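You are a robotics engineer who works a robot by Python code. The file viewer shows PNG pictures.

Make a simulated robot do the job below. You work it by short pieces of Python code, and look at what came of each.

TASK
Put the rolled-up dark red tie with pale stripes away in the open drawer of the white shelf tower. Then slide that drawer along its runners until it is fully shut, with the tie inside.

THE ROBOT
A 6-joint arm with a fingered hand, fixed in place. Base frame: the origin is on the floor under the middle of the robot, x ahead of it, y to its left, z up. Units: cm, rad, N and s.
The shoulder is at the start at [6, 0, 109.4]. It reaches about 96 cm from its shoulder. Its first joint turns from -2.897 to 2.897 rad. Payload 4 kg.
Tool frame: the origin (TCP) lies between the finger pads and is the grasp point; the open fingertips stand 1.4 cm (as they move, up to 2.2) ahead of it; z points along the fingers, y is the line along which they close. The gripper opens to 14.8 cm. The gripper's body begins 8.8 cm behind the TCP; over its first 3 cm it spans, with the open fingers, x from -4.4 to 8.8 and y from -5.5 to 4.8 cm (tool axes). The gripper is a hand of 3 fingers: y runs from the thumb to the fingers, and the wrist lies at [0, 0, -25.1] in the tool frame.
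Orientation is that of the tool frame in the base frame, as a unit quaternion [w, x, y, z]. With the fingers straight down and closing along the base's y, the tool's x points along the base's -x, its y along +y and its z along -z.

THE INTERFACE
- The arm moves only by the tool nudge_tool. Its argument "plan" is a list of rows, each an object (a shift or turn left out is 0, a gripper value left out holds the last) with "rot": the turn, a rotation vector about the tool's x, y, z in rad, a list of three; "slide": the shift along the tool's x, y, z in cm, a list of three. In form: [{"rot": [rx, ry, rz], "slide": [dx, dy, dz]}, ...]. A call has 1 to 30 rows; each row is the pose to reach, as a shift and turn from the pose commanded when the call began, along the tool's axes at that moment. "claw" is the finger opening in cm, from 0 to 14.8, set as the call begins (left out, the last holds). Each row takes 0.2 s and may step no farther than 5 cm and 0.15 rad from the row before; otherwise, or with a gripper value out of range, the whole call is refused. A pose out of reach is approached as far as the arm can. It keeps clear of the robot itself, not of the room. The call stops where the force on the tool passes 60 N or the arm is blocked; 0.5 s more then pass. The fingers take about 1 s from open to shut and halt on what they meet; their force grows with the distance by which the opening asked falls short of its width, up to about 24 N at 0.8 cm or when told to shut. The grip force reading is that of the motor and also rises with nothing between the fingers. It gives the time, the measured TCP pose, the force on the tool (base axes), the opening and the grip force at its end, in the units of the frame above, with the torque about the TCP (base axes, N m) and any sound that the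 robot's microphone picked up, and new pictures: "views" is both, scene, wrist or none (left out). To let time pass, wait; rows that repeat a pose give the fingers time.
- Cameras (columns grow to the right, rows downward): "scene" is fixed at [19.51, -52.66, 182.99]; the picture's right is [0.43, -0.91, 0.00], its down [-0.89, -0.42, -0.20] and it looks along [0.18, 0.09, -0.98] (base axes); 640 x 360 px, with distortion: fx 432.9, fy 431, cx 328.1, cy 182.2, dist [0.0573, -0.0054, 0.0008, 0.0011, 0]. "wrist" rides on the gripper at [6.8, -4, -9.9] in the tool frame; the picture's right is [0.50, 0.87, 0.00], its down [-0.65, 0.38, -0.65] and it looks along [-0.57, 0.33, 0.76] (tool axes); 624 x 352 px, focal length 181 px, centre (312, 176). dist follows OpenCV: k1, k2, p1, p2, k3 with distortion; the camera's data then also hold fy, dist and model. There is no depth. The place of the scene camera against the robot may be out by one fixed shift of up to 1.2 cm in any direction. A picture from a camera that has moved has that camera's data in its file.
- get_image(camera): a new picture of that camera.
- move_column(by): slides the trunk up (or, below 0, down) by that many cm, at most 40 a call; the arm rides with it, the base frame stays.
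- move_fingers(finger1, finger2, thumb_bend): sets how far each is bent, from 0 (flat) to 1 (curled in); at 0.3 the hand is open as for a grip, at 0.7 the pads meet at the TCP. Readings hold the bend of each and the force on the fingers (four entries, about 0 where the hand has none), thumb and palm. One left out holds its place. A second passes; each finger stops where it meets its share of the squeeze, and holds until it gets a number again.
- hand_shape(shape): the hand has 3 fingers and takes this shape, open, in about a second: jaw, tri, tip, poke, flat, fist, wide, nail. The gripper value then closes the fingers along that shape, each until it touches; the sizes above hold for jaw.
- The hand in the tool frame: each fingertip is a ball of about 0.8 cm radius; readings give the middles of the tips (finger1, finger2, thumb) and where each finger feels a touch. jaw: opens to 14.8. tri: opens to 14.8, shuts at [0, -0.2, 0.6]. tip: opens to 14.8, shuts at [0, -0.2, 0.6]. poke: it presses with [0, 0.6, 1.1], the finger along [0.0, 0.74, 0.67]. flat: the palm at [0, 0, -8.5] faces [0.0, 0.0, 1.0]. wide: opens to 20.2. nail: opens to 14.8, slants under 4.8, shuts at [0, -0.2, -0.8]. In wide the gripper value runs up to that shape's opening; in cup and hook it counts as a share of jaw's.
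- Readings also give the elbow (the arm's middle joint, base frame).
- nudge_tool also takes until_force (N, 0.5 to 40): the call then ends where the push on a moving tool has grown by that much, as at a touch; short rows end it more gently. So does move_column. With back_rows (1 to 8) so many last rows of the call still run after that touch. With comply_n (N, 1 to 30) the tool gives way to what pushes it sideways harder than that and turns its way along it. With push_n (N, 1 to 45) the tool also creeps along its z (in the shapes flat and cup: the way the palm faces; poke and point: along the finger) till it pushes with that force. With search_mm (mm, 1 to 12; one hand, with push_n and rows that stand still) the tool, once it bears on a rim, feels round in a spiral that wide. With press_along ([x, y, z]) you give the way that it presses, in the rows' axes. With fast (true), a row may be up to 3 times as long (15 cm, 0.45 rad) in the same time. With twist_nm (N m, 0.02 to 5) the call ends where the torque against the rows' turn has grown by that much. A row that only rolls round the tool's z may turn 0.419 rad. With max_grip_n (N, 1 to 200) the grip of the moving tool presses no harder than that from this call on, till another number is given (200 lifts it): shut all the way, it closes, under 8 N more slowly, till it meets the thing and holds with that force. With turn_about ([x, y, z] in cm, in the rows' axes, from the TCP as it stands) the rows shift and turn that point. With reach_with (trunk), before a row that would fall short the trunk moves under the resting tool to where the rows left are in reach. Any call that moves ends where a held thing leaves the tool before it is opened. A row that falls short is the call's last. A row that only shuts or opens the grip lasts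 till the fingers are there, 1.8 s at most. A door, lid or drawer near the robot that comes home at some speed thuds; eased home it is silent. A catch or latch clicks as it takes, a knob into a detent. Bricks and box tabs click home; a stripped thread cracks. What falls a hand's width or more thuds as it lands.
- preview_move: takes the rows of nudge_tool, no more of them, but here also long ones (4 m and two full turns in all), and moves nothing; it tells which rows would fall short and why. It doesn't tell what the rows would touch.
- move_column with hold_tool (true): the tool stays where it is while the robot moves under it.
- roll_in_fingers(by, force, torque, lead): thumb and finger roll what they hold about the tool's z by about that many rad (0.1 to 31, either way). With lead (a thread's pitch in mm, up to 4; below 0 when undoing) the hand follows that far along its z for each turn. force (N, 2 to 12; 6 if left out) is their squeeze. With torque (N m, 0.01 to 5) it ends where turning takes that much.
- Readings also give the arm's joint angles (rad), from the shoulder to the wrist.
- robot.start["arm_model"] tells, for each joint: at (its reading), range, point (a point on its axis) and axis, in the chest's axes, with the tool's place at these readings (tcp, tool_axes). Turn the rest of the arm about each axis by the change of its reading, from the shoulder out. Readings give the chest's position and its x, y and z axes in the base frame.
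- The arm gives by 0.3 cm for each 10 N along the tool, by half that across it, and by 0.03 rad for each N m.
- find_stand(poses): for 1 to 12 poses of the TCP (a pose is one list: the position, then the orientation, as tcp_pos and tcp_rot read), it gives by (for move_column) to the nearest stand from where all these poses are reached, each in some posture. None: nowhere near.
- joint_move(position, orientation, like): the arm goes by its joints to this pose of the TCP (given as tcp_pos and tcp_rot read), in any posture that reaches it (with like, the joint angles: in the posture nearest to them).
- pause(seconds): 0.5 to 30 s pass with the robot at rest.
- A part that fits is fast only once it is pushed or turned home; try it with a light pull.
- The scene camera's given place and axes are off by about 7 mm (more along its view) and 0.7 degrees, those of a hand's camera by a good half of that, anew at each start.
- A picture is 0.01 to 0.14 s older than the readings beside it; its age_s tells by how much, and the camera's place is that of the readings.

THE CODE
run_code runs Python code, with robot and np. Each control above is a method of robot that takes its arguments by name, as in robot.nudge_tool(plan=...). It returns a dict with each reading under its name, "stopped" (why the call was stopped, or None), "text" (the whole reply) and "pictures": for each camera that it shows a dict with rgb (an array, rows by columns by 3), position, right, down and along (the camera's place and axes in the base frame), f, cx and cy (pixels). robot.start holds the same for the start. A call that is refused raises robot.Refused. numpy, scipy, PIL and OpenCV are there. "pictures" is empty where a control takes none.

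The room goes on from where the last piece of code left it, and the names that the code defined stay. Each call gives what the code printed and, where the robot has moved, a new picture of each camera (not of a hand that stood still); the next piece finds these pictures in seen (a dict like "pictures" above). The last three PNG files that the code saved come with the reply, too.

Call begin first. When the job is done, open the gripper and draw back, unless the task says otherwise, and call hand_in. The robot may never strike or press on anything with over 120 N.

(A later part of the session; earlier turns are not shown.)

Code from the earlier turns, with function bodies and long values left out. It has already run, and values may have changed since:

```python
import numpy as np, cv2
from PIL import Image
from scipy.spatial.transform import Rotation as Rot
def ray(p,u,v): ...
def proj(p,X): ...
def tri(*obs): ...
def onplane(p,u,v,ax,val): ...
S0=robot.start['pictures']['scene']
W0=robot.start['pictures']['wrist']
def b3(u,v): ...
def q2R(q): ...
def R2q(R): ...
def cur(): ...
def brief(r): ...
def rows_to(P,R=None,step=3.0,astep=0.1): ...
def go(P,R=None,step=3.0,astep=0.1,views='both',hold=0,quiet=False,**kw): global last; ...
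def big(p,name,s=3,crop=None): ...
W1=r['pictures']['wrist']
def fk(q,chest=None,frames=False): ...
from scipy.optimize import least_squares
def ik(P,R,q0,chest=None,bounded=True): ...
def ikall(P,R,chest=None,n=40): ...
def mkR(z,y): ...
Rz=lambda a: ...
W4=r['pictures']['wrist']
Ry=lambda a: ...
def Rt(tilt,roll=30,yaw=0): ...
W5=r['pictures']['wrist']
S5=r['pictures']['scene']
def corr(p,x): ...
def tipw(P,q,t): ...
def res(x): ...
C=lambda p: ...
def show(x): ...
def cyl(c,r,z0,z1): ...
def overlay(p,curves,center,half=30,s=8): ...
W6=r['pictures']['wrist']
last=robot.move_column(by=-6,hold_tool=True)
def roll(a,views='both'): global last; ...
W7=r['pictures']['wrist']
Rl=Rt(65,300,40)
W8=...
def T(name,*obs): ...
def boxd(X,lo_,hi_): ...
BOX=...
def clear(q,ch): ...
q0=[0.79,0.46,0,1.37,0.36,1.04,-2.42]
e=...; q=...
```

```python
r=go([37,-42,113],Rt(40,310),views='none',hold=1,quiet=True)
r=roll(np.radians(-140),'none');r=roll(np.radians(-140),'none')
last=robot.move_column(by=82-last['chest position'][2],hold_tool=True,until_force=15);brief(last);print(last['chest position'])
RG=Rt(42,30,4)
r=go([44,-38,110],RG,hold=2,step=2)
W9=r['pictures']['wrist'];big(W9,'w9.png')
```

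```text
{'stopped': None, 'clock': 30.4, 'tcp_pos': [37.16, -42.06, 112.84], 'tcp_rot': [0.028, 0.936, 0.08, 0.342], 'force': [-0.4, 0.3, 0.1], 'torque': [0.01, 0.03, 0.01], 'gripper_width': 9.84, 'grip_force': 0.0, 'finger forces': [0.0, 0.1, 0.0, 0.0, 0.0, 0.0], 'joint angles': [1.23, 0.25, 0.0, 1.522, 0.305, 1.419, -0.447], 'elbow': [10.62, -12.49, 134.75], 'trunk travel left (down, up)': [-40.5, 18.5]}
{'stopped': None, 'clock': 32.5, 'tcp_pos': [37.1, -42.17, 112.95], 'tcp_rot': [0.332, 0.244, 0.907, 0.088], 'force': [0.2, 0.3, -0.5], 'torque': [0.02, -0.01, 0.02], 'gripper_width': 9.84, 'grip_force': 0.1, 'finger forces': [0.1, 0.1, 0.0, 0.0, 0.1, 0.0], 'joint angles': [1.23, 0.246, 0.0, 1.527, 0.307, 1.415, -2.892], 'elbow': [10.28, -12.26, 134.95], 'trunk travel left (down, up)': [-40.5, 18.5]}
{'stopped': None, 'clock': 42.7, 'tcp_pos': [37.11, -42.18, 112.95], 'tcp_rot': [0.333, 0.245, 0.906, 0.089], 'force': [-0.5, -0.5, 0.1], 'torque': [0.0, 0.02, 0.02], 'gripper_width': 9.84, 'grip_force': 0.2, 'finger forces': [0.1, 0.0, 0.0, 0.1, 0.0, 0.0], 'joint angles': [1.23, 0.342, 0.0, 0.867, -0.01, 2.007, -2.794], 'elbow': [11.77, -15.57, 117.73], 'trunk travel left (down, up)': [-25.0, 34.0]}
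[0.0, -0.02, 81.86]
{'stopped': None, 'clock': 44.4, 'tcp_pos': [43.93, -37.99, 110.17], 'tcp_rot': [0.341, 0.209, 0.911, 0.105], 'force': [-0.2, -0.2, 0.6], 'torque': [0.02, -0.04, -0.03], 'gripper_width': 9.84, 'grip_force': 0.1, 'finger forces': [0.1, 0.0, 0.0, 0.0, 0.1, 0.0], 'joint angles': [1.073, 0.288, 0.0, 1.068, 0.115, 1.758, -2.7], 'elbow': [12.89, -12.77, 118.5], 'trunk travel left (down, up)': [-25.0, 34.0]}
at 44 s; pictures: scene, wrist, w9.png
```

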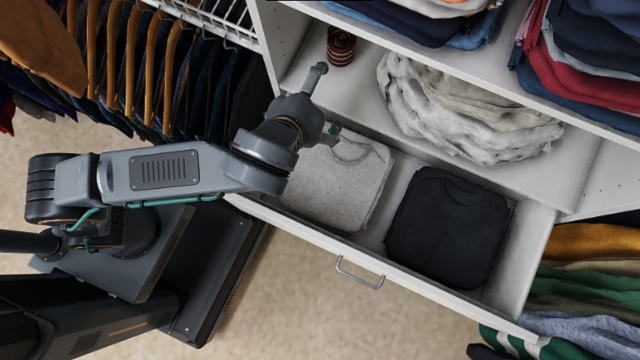

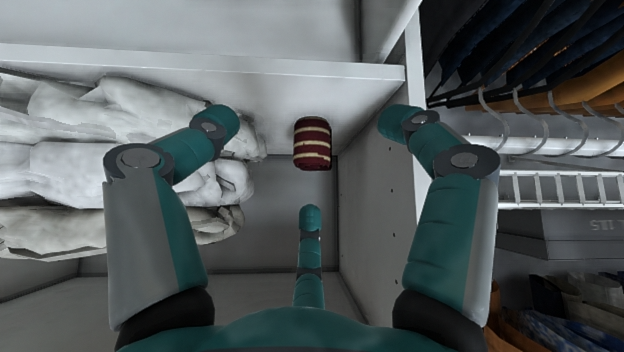

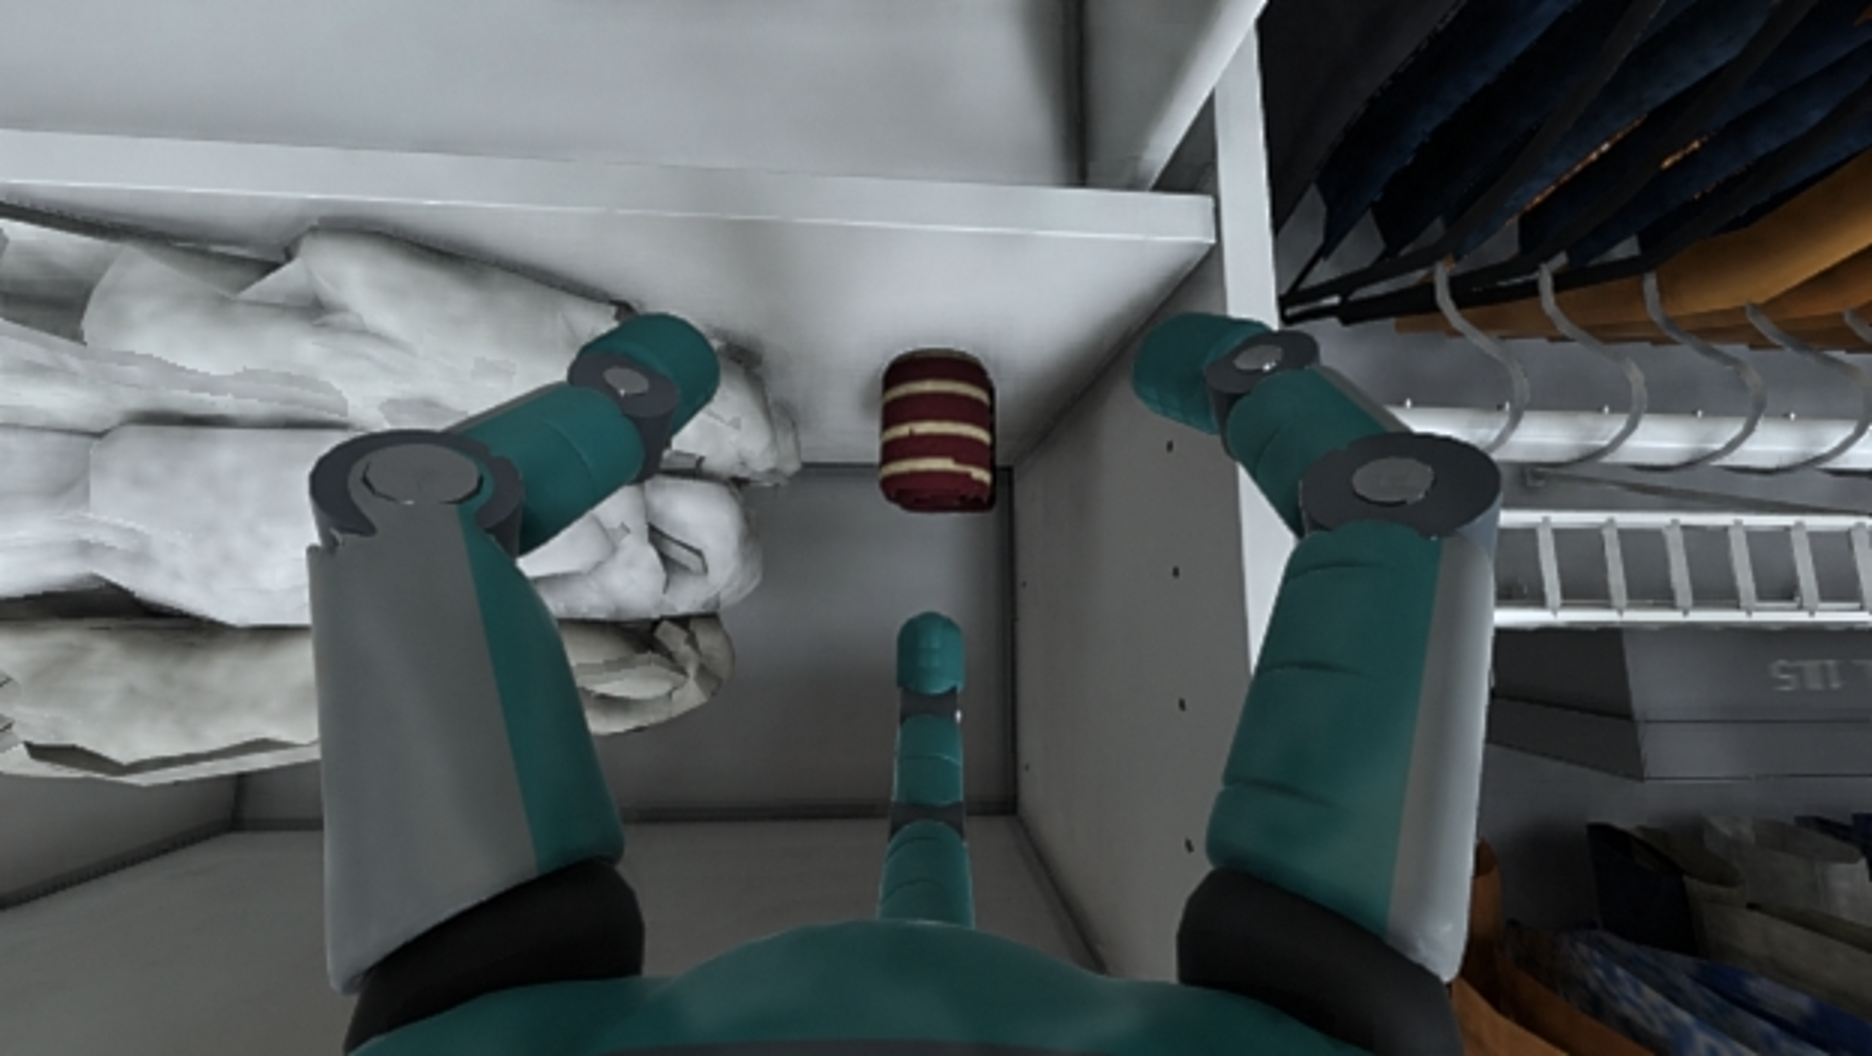

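```python
def toolcam(p,r):
    R=q2R(r['tcp_rot']);P=np.array(r['tcp_pos']);q=dict(p)
    q['position']=R.T@(p['position']-P)
    for k in ('right','down','along'):q[k]=R.T@p[k]
    return q
Wt=toolcam(C(W9),last)
for nme,(u,v),ang in [('f1 knuckle',(1393,481),30),('f1 dist',(1258,356),30),('th knuckle',(420,473),-90),('th dist',(626,380),-90)]:
    o,d=ray(Wt,*b3(u,v));e=np.array([np.cos(np.radians(ang)),np.sin(np.radians(ang)),0]);n=np.cross([0,0,1],e)
    if n@o<0:n=-n
    X=o+d*(0.85-n@o)/(n@d);print(nme,'rho',X@e,'z',X[2])
# silhouette fit
def tiemask(p,c):
    u,v=proj(C(p),c)[0];im=p['rgb'].astype(int)
    red=(im[...,0]-im[...,2]>14)|(im.sum(2)<75)
    m=np.zeros(red.shape,np.uint8);h=40
    m[max(0,int(v-h)):int(v+h),int(u-h):int(u+h)]=1
    m=(m&red).astype(np.uint8);m=cv2.morphologyEx(m,cv2.MORPH_CLOSE,np.ones((3,3),np.uint8))
    n,l=cv2.connectedComponents(m);return (l==l[int(v),int(u)]).astype(np.uint8)
views=[W0,W1,W4,W5,W6,W9,S0]
dirs=np.array([[np.cos(a),np.sin(a)] for a in np.linspace(0,2*np.pi,16,endpoint=False)])
sup=[]
for p in views[:-1]:
    m=tiemask(p,[58.5,-36.9,104]);yy,xx=np.nonzero(m);sup.append((np.c_[xx,yy]@dirs.T).max(0)+.4)
def rs(x):
    c=np.vstack(cyl(x[:2],x[2],x[3]+.4,x[4]-.4)+cyl(x[:2],x[2]-.4,x[3],x[4]))
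    return np.concatenate([(proj(C(p),c)@dirs.T).max(0)-s_ for p,s_ in zip(views,sup)])
f=least_squares(rs,[58.5,-36.9,2.8,100.7,107.7],loss='soft_l1');print(f.x,np.std(f.fun))
ims=[overlay(C(p),cyl(f.x[:2],*f.x[2:]),[58.5,-36.9,104],half=36,s=6) for p in (W0,W6,W9,S0)]
Image.fromarray(np.hstack(ims)).save('o.png')
print('shelf corner',onplane(C(W9),*b3(1213,240),0,47.4))
T('heap low',(W9,800,455),(W7,690,235))
T('heap a',(W9,760,560),(W6,828,540))
```

```text
f1 knuckle rho 6.878940555769127 z -4.833054211275737
f1 dist rho 6.854816152334464 z -1.363242152340323
th knuckle rho 6.975151583019924 z -4.8461122998473884
th dist rho 6.108458651719525 z -1.5492509700099966
[ 58.45 -36.68   2.84 100.89 107.86] 3.2586230164148438
shelf corner [ 47.4  -28.43 100.59]
heap low [ 58.19 -44.29 104.59] [0.96, 0.96]
heap a [ 62.59 -46.58 110.15] [0.19, 0.19]
at 44 s; pictures: o.png
```

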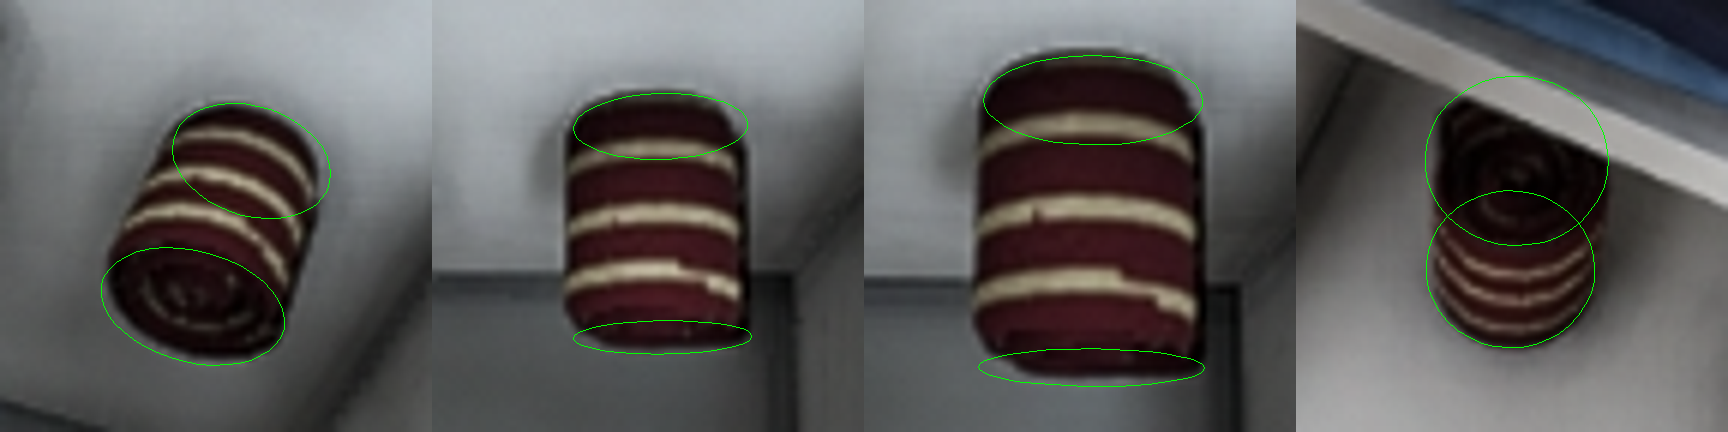

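```python
RG=Rt(42,30,2)
PG=np.array([58.6,-36.75,104.6])
r=go(PG-5*RG[:,2],RG,step=1.0,hold=2,until_force=5)
W10=r['pictures']['wrist'];big(W10,'w10.png');big(r['pictures']['scene'],'s10.png')
Image.fromarray(overlay(C(W10),cyl([58.4,-36.8],2.8,100.6,107.6),[58.4,-36.8,104],half=60,s=6)).save('o.png')
```

```text
{'stopped': None, 'clock': 49.6, 'tcp_pos': [55.23, -36.84, 108.07], 'tcp_rot': [0.345, 0.225, 0.906, 0.098], 'force': [0.2, 0.4, 1.2], 'torque': [-0.01, -0.02, -0.02], 'gripper_width': 9.84, 'grip_force': 0.0, 'finger forces': [0.0, 0.0, 0.0, 0.1, 0.0, 0.0], 'joint angles': [0.857, 0.438, 0.0, 0.895, 0.096, 1.588, -2.414], 'elbow': [19.1, -15.12, 115.98], 'trunk travel left (down, up)': [-25.0, 34.0]}
at 50 s; pictures: scene, wrist, w10.png, s10.png, o.png
```

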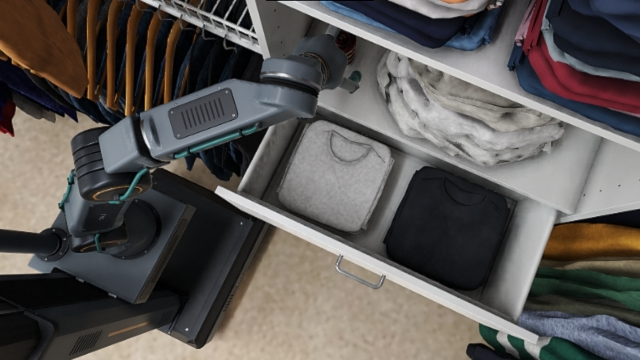

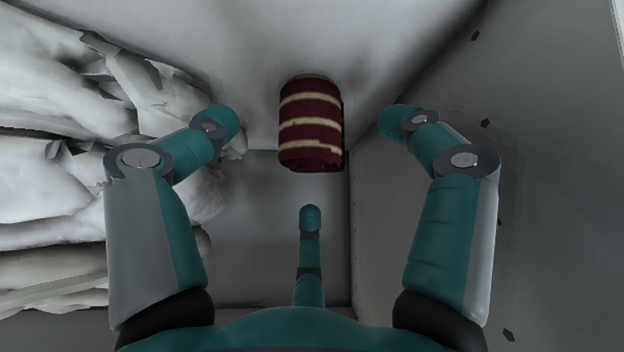

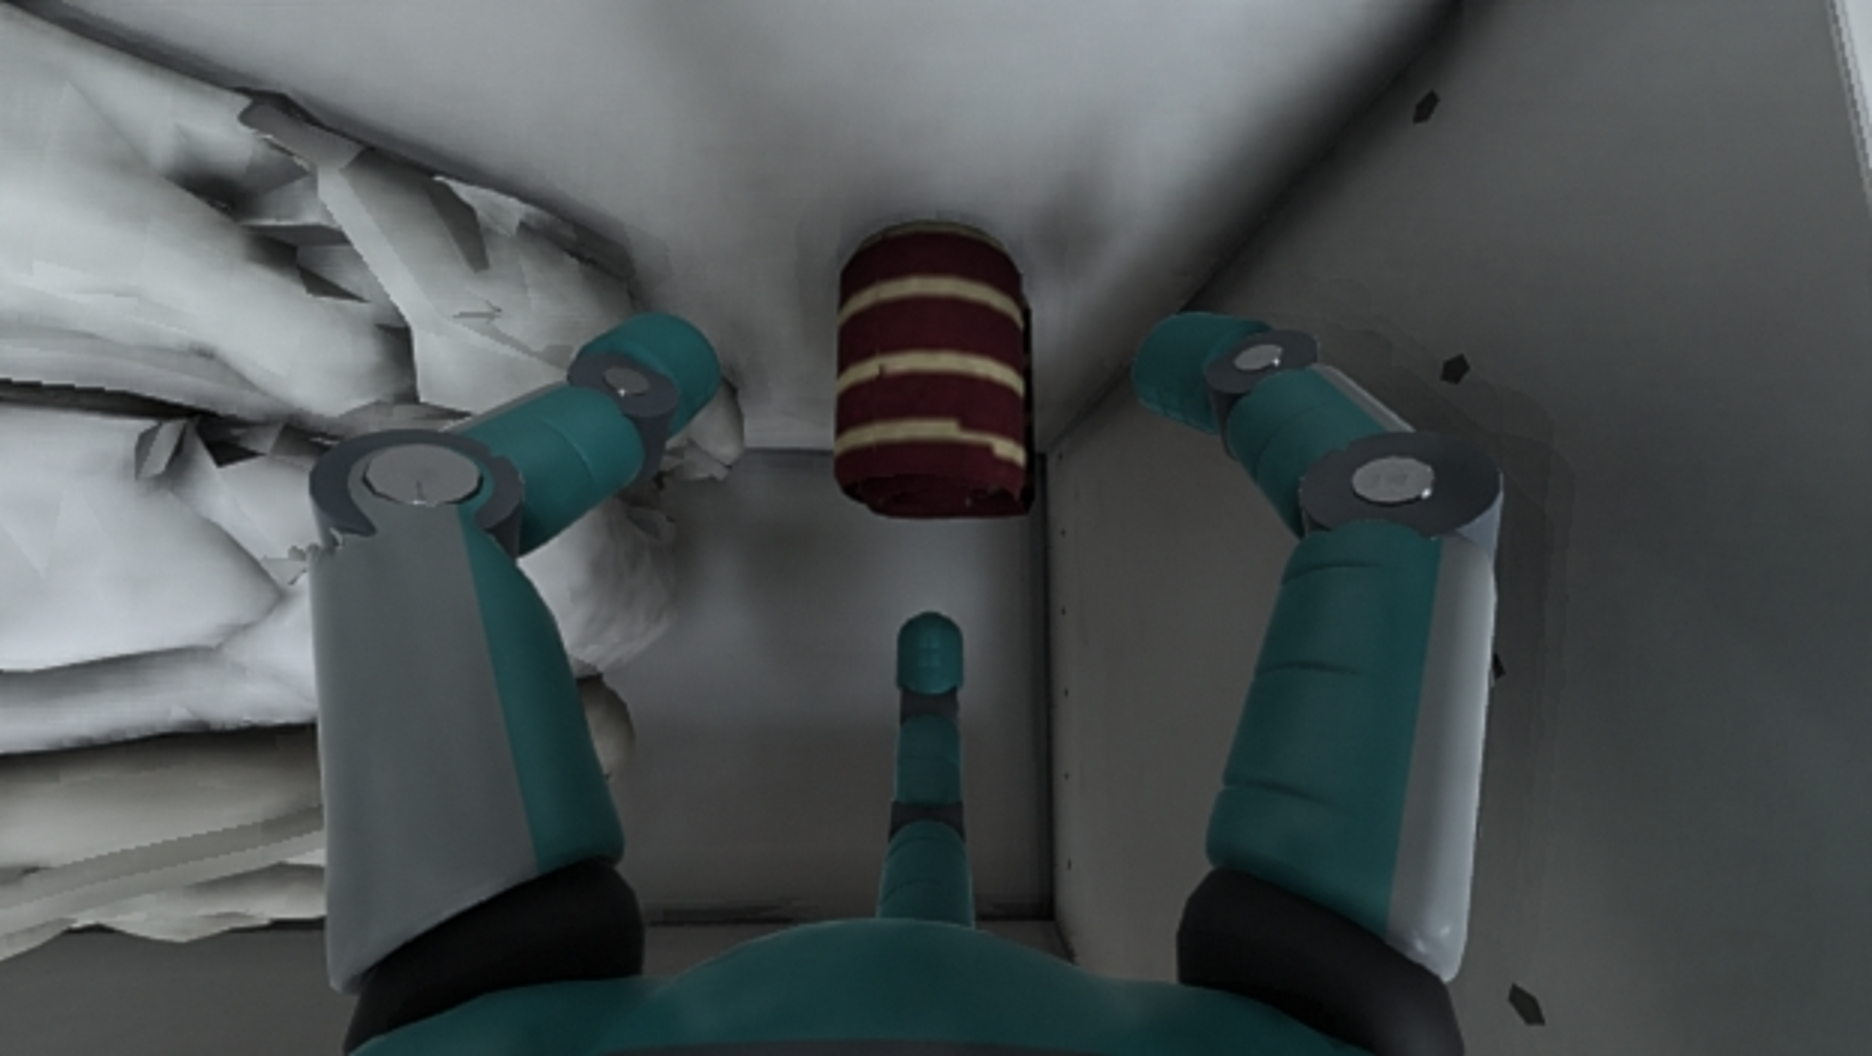

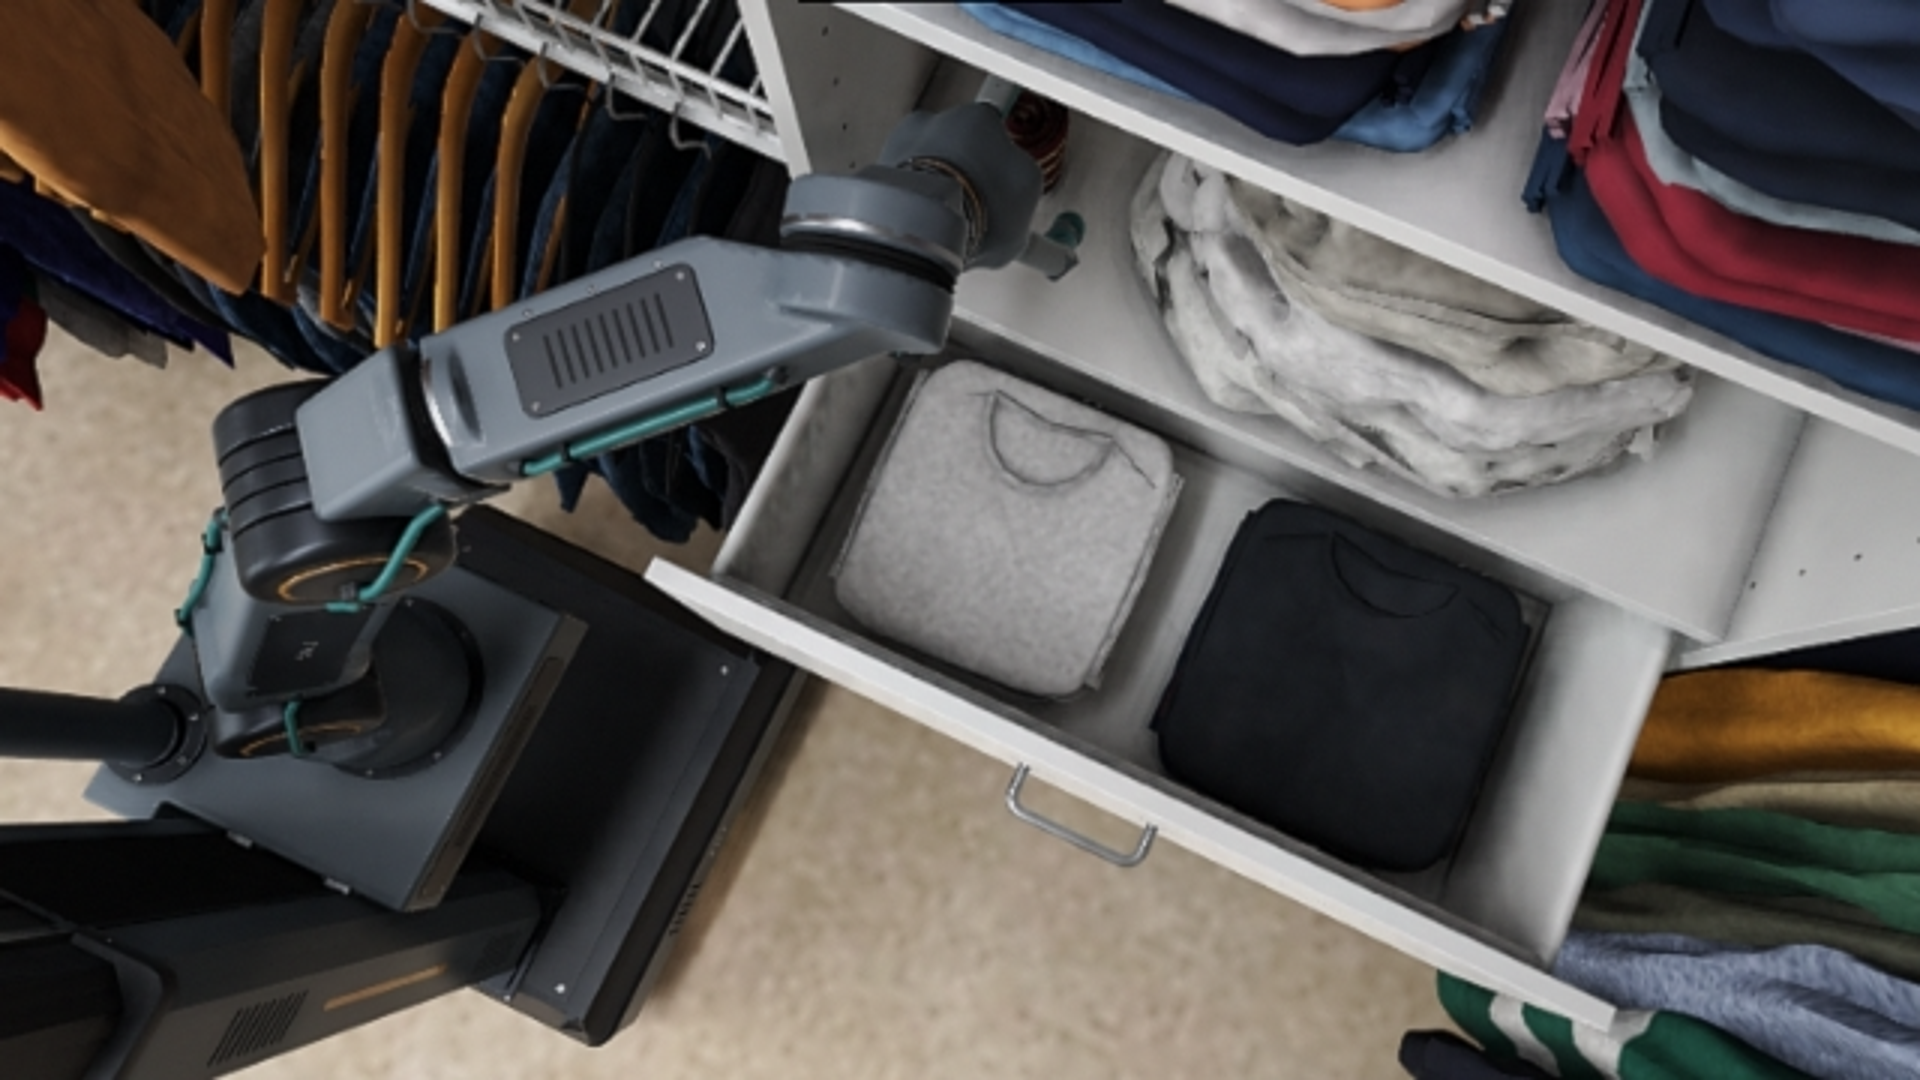

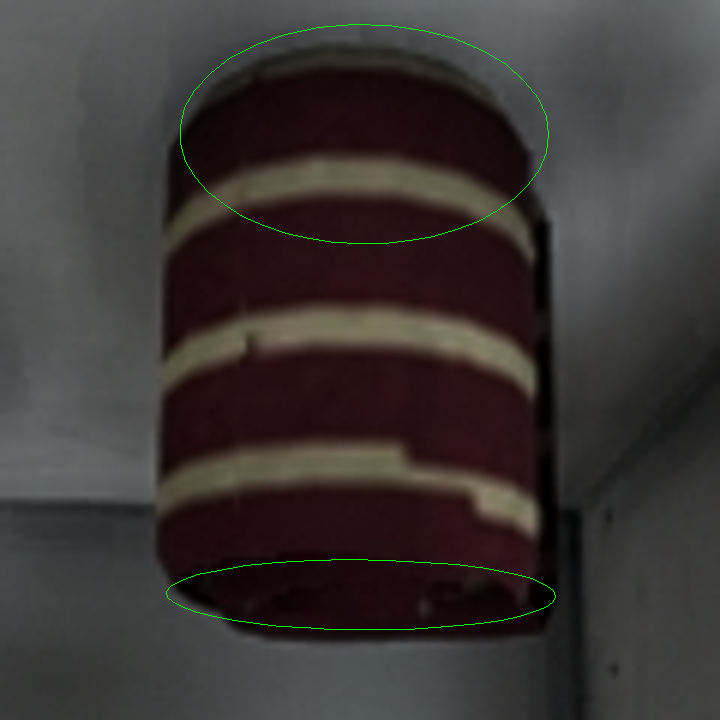

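```python
PG=np.array([58.65,-36.8,104.7])
r=go(PG,RG,step=0.5,hold=2,until_force=4)
W11=r['pictures']['wrist'];big(W11,'w11.png')
Image.fromarray(overlay(C(W11),cyl([58.4,-36.8],2.8,100.6,107.6),[58.4,-36.8,104],half=80,s=5)).save('o.png')
print(r['text'])
```

```text
{'stopped': None, 'clock': 52.9, 'tcp_pos': [58.55, -36.72, 104.61], 'tcp_rot': [0.346, 0.224, 0.906, 0.099], 'force': [1.2, 0.8, -0.6], 'torque': [0.02, 0.01, 0.0], 'gripper_width': 9.84, 'grip_force': 0.0, 'finger forces': [0.0, 0.1, 0.0, 0.0, 0.0, 0.0], 'joint angles': [0.808, 0.476, 0.0, 0.948, 0.14, 1.461, -2.372], 'elbow': [20.59, -15.25, 115.2], 'trunk travel left (down, up)': [-25.0, 34.0]}
clock: 52.9
tcp_pos: [58.55, -36.72, 104.61]
tcp_rot: [0.346, 0.224, 0.906, 0.099]
force: [1.2, 0.8, -0.6]
mean force: [0.26, -0.04, -0.13]
torque: [0.02, 0.01, 0.0]
gripper_width: 9.84
grip_force: 0.0
shape: jaw
bend: [0.43, 0.43, 0.44]
finger forces: [0.0, 0.1, 0.0, 0.0, 0.0, 0.0]
fingertips: [[4.99, 2.9, 0.57], [-5.04, 2.88, 0.64], [-0.01, -5.76, 0.67]]
joint angles: [0.808, 0.476, 0.0, 0.948, 0.14, 1.461, -2.372]
elbow: [20.59, -15.25, 115.2]
joints allow a turn about the tool's z of: [5.236, -0.524]
trunk travel left (down, up): [-25.0, 34.0]
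chest position: [0.04, -0.02, 81.86]
chest axes: [[1.0, 0.0, -0.0002], [0.0, 1.0, 0.0003], [0.0002, -0.0003, 1.0]]
at 53 s; pictures: scene, wrist, w11.png, o.png
```

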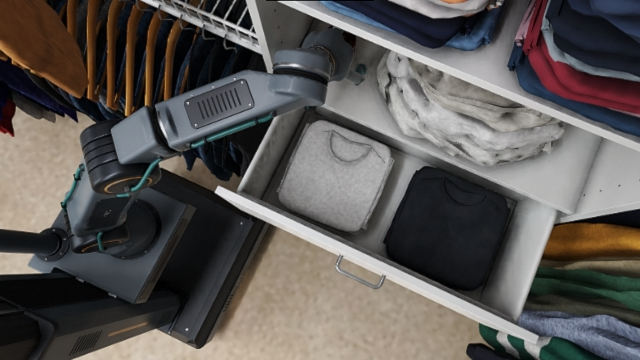

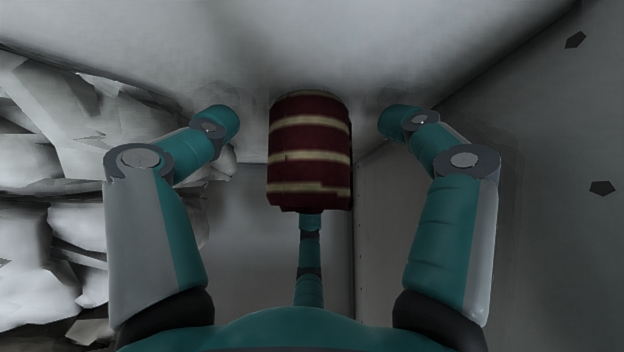

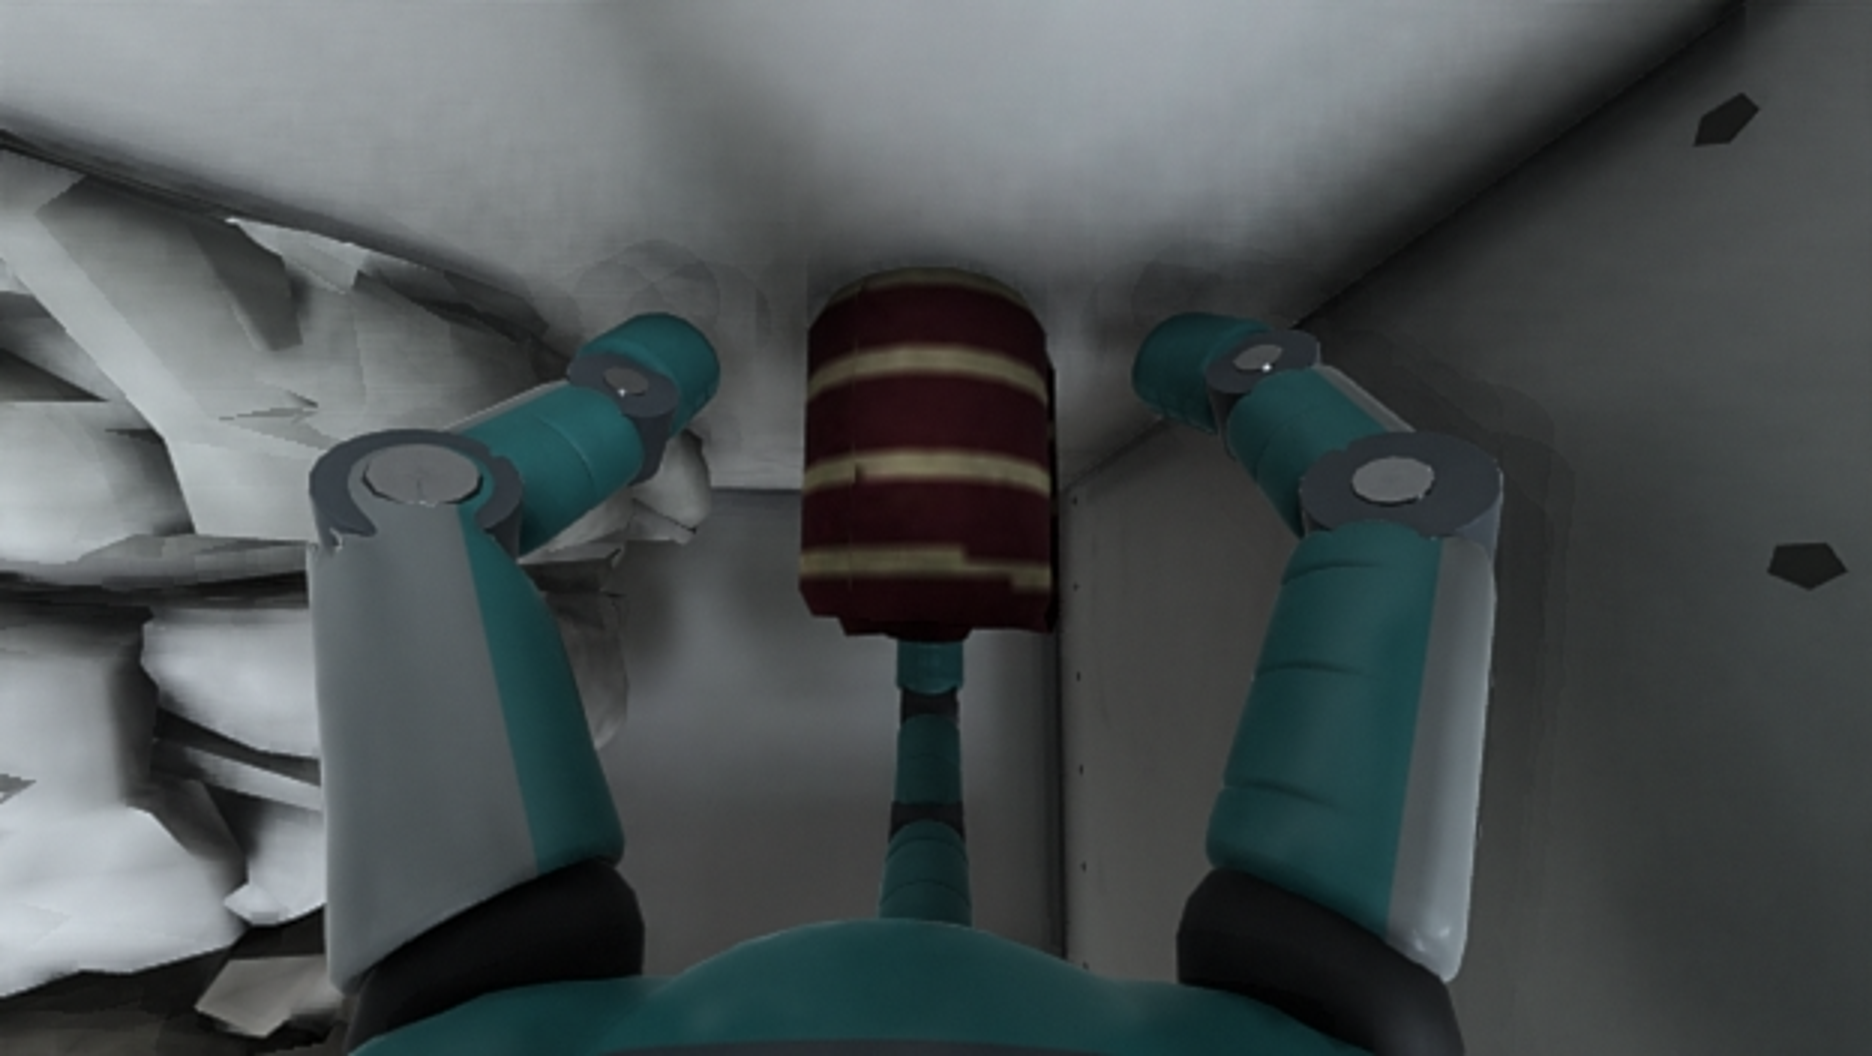

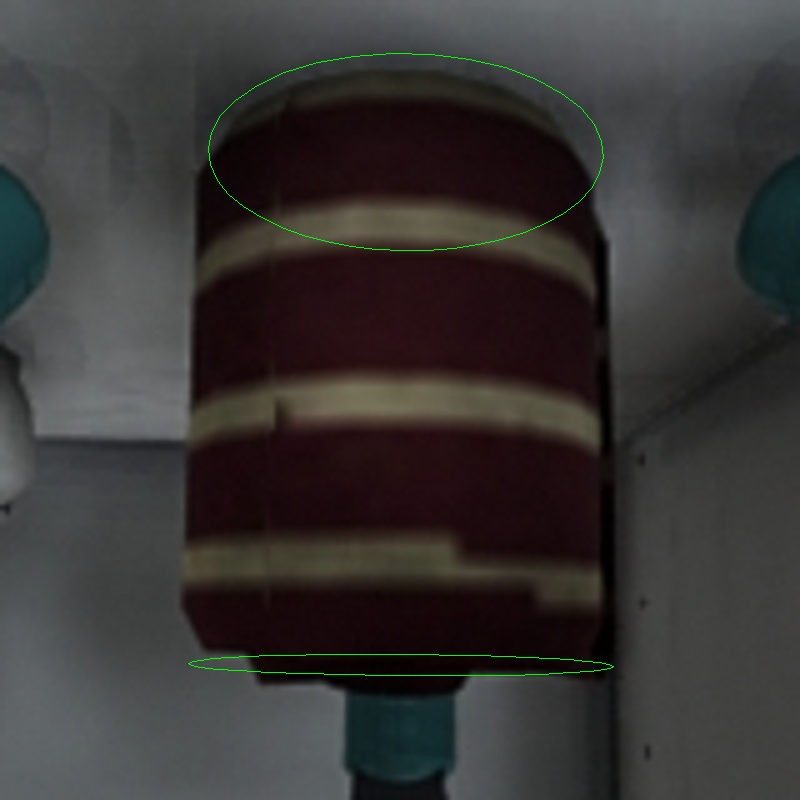

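```python
last=robot.nudge_tool(plan=[{}]*8,claw=0,max_grip_n=7,views='both');print(last['text'])
W12=last['pictures']['wrist'];big(W12,'w12.png')
```

```text
clock: 56.2
tcp_pos: [58.57, -36.73, 104.65]
tcp_rot: [0.346, 0.224, 0.906, 0.099]
force: [-0.7, 1.1, 1.0]
mean force: [0.0, 0.12, 0.19]
torque: [-0.03, -0.01, -0.02]
gripper_width: 6.17
grip_force: 6.7
shape: jaw
bend: [0.54, 0.52, 0.54]
finger forces: [4.5, 2.5, 0.1, 0.0, 3.2, 0.0]
fingertips: [[3.43, 1.89, 0.65], [-3.57, 2.06, 0.51], [-0.03, -3.57, 0.52]]
touch: [[2.88, 1.48, 0.75], [-3.17, 2.24, -0.06], [0.21, -3.04, 0.63]]
joint angles: [0.808, 0.478, 0.0, 0.942, 0.138, 1.464, -2.37]
elbow: [20.83, -15.18, 115.02]
joints allow a turn about the tool's z of: [5.236, -0.524]
trunk travel left (down, up): [-25.0, 34.0]
chest position: [0.04, -0.01, 81.86]
chest axes: [[1.0, 0.0, -0.0002], [0.0, 1.0, 0.0003], [0.0002, -0.0003, 1.0]]
at 56 s; pictures: scene, wrist, w12.png
```

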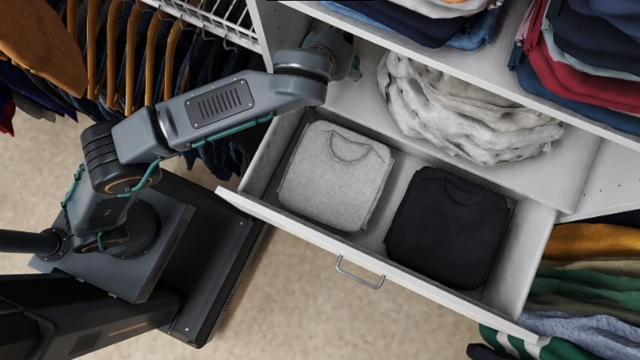

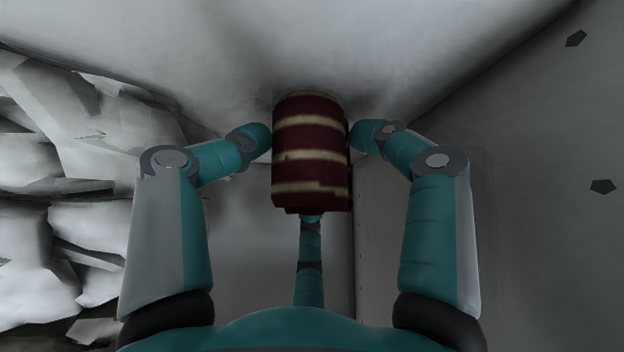

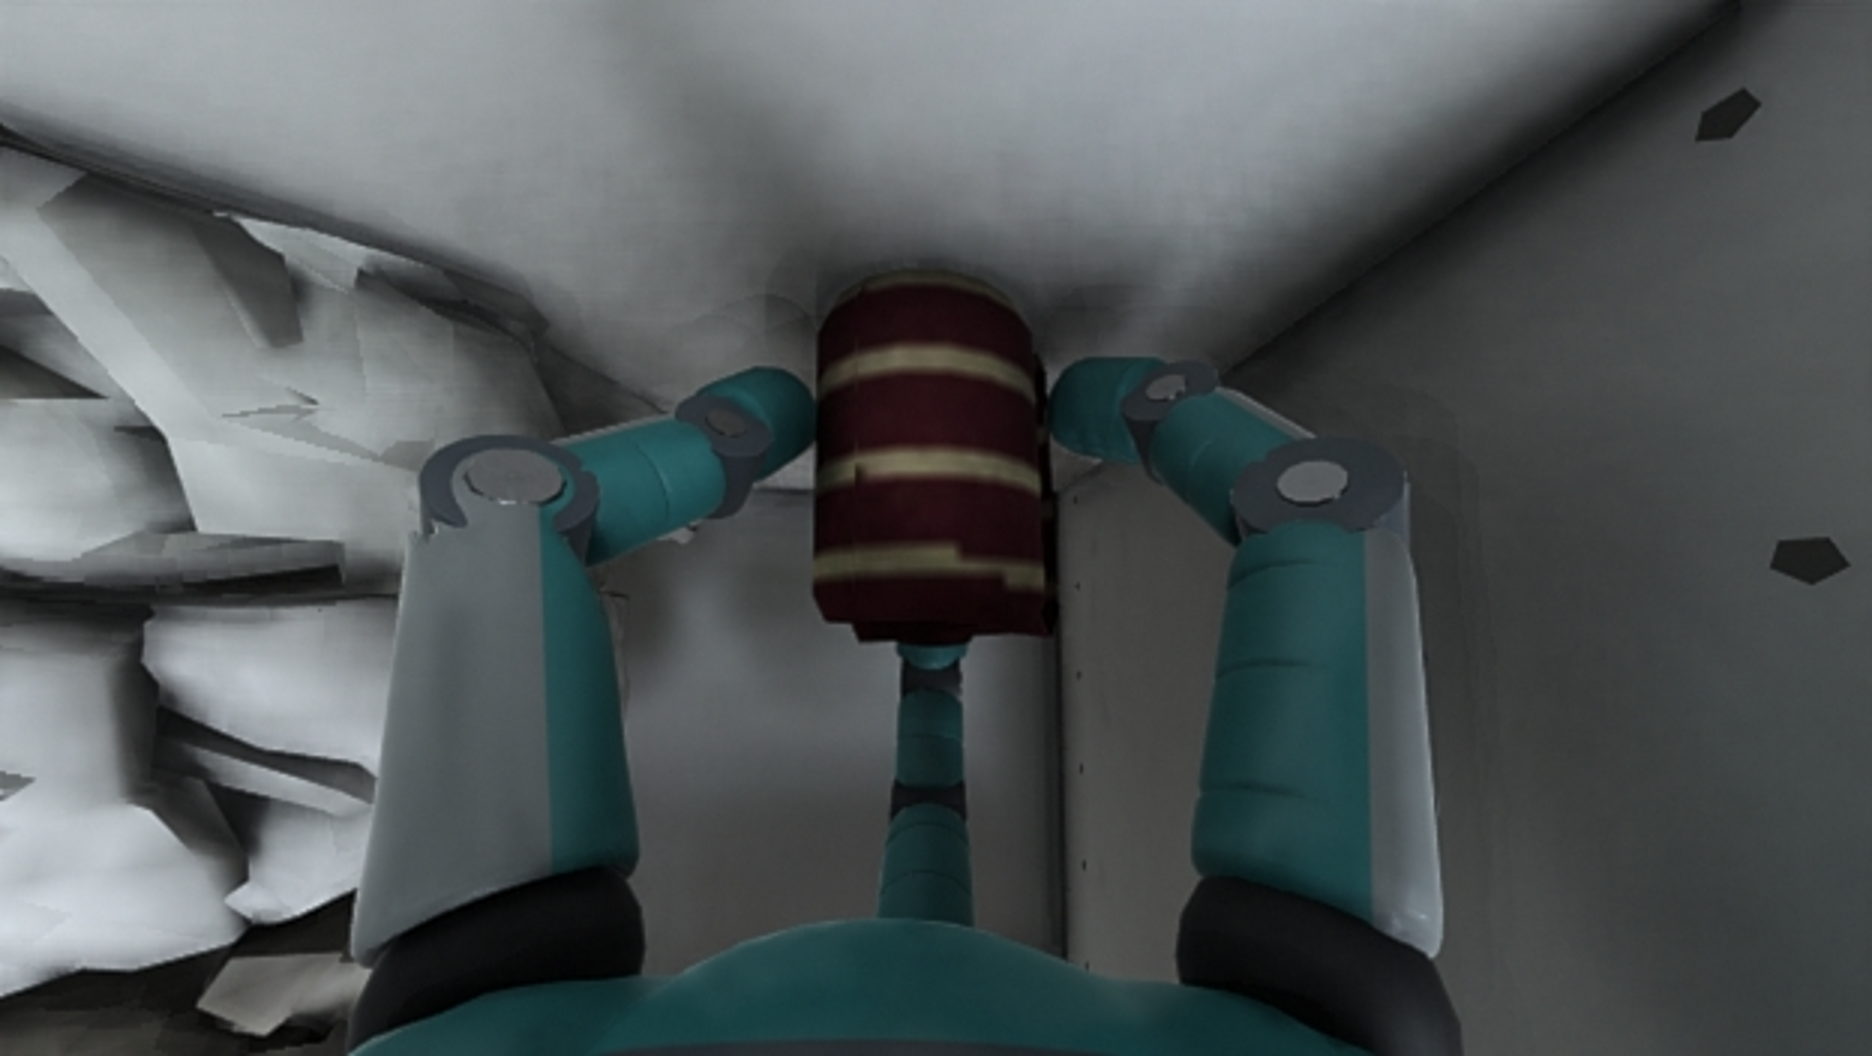

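```python
r=go([58.1,-36.8,106.2],RG,step=0.4,hold=3)
print(r['touch'] if 'touch' in r else None, r['fingertips'])
W13=r['pictures']['wrist'];big(W13,'w13.png')
```

```text
{'stopped': None, 'clock': 57.9, 'tcp_pos': [58.0, -36.91, 106.19], 'tcp_rot': [0.343, 0.231, 0.905, 0.1], 'force': [-0.1, 0.9, -0.6], 'torque': [0.01, 0.01, 0.03], 'gripper_width': 6.11, 'grip_force': 7.4, 'finger forces': [4.7, 2.0, 0.1, 0.1, 3.4, 0.0], 'joint angles': [0.813, 0.487, 0.0, 0.874, 0.099, 1.534, -2.356], 'elbow': [20.95, -15.5, 114.89], 'trunk travel left (down, up)': [-25.0, 34.0]}
[[2.87, 1.45, 0.81], [-3.11, 2.14, -0.08], [0.15, -3.03, 0.62]] [[3.31, 1.76, 0.41], [-3.5, 2.03, 0.48], [-0.03, -3.57, 0.52]]
at 58 s; pictures: scene, wrist, w13.png
```

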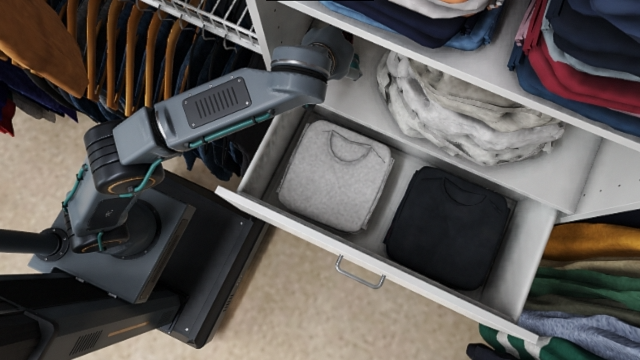

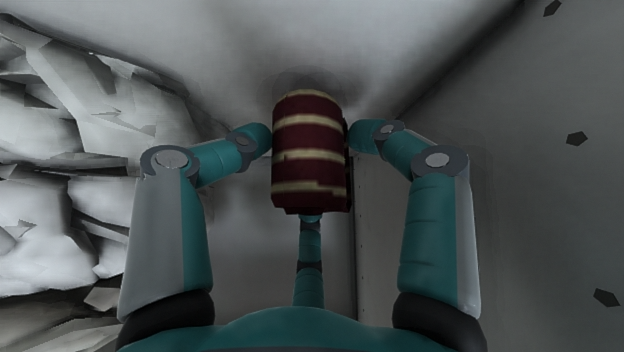

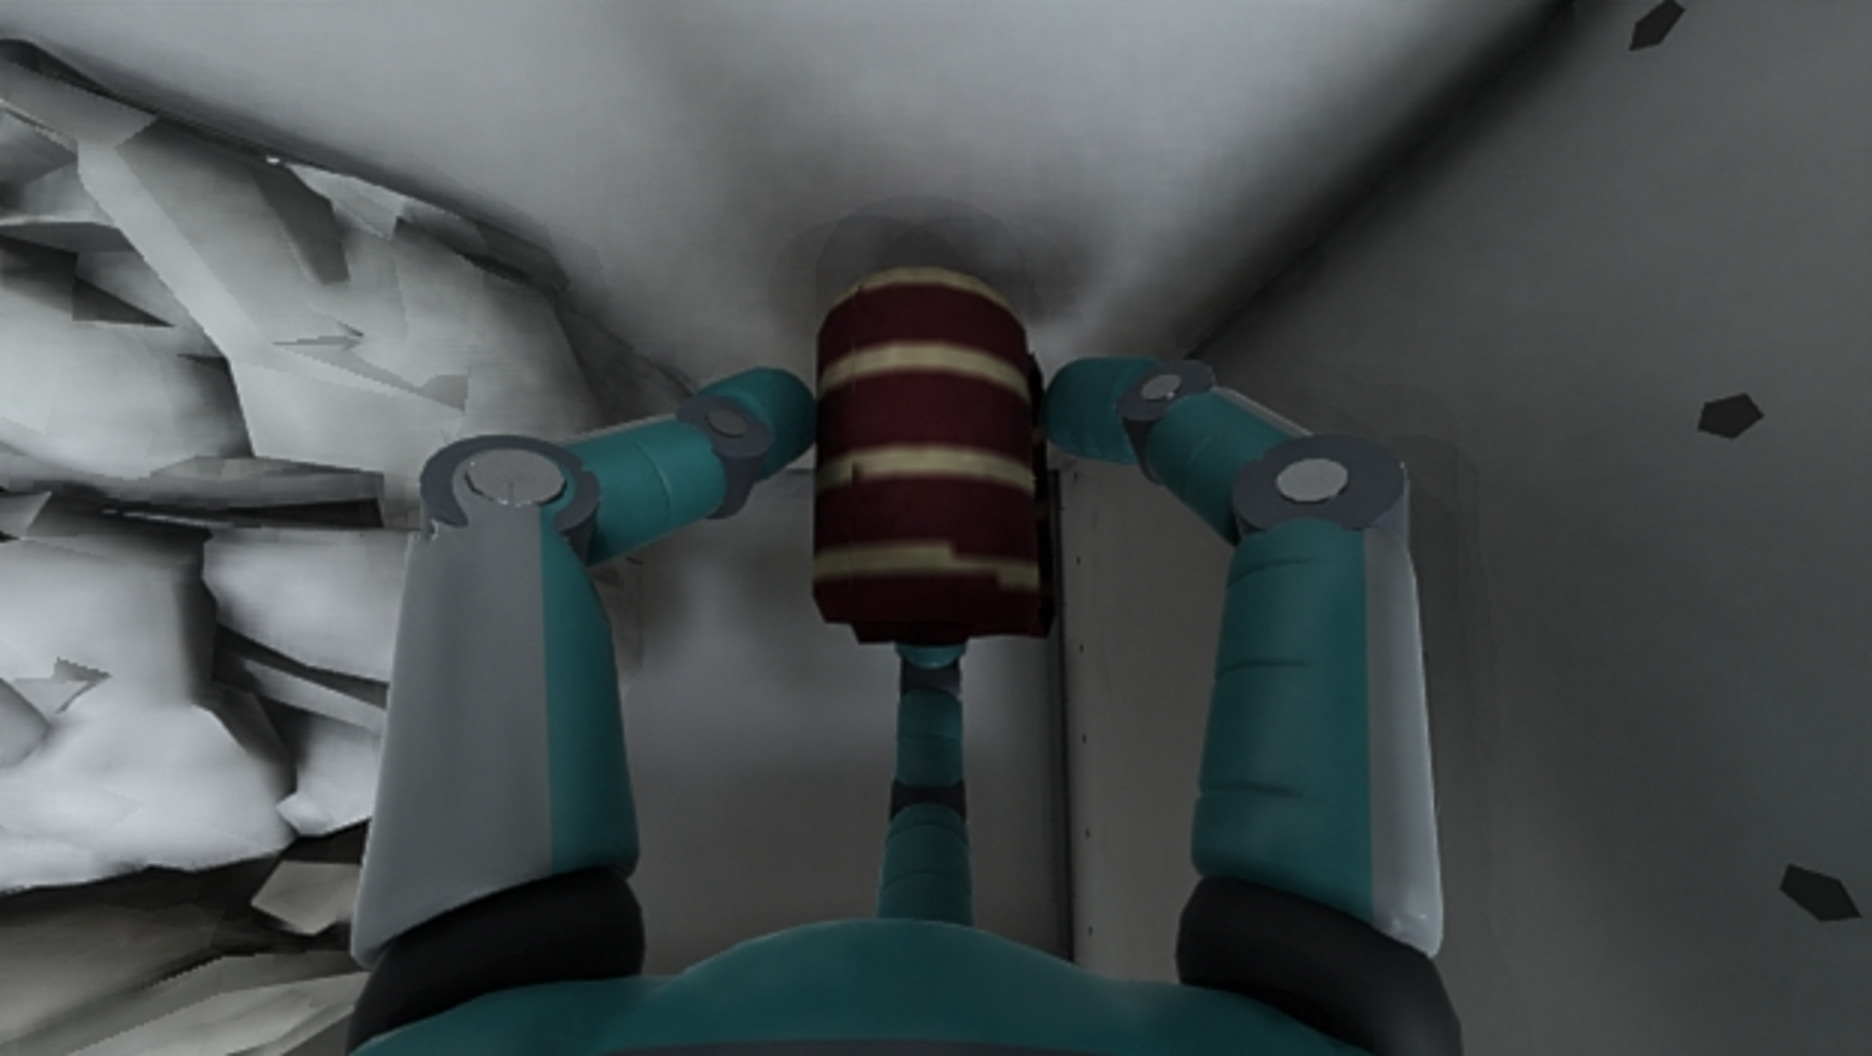

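```python
from scipy.spatial.transform import Slerp
BOX.update({'shelf':([47.2,-90,98.7],[80,-28,100.8]),'dleft':([24,-31.2,77],[53,-29.5,98.8]),'dfront':([22.4,-91.5,76],[25.5,-26.8,101]),'heap':([48,-85,100],[80,-44.3,120]),'shirts':([27,-85,78],[51,-33,86.1])})
def handpts(P,R,rho=4.0):
    L=[([6.8,-4,-9.9],1.8),([6.8,-4,-12],1.5),([0,0,-11.2],5),([0,0,-18],3.5),([0,0,-25.1],5.5)]
    for a in (30,150,270):
        e=np.array([np.cos(np.radians(a)),np.sin(np.radians(a)),0])
        L+=[(e*rho+[0,0,.6],.85),(e*(rho+1.1)+[0,0,-1.4],.95),(e*min(6.9,rho+2.3)+[0,0,-4.8],1.15)]
    return np.array([P+R@np.array(x) for x,_ in L]),np.array([r_ for _,r_ in L])
def check(path,ch=None,rho=4.0,q=None,n=6,hp=None):
    ch=ch or last['chest position'][2];q=q if q is not None else last['joint angles']
    p0,R0=cur()
    for P,R in path:
        sl=Slerp([0,1],Rot.from_matrix([R0,R]));m={};mh={};em=0
        for t in np.linspace(0,1,n+1)[1:]:
            p=p0+(np.array(P)-p0)*t;Rr=sl(t).as_matrix()
            q,e=ik(p,Rr,q,np.array([.04,0,ch]));em=max(em,e)
            c,el=clear(q,ch);X,rr=(hp or handpts)(p,Rr,rho)
            for k in BOX:
                m[k]=min(m.get(k,99),c[k]);mh[k]=min(mh.get(k,99),round(float((boxd(X,*BOX[k])-rr).min()),1))
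        print(P,'q',q,'err',round(em,2),'arm axis',{k:v for k,v in m.items() if v<12},'hand',{k:v for k,v in mh.items() if v<4})
        p0,R0=np.array(P,float),R
RP=Rt(42,30,-70)
check([([53,-37,108],RG),([40,-38,108.5],RG),([38,-50,108.5],Rt(42,30,-20)),([37,-53,108],RP),([37,-49,99],RP),([37,-49,90.2],RP)])
```

```text
[53, -37, 108] q [ 0.89  0.39  0.    0.98  0.12  1.58 -2.46] err 0.0 arm axis {'sleeve': 7.2, 'upper': 8.4, 'wall': 8.8, 'heap': 7.6} hand {'upper': 3.0, 'wall': 1.9, 'shelf': 3.0, 'heap': 0.5}
[40, -38, 108.5] q [ 1.15  0.21  0.    1.24  0.16  1.7  -2.76] err 0.0 arm axis {'sleeve': 7.5, 'heap': 11.6} hand {'wall': 2.7, 'heap': 1.7}
[38, -50, 108.5] q [ 1.22  0.36  0.    1.01  0.11  1.54 -2.39] err 0.0 arm axis {} hand {}
[37, -53, 108] q [ 0.98  0.29  0.    1.14 -0.52  1.18 -1.08] err 0.0 arm axis {'sleeve': 8.1} hand {}
[37, -49, 99] q [ 0.92  0.17  0.    1.59 -0.52  0.81 -0.79] err 0.0 arm axis {'sleeve': 7.2} hand {'dfront': 3.3}
[37, -49, 90.2] q [ 0.92  0.22  0.    1.82 -0.61  0.51 -0.51] err 0.0 arm axis {'sleeve': 7.3, 'dfront': 7.8, 'hang': 10.4, 'dleft': 8.0} hand {'dfront': 3.3, 'dleft': 3.3, 'shirts': 1.5}
at 58 s; pictures: none, as the robot has not moved
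```

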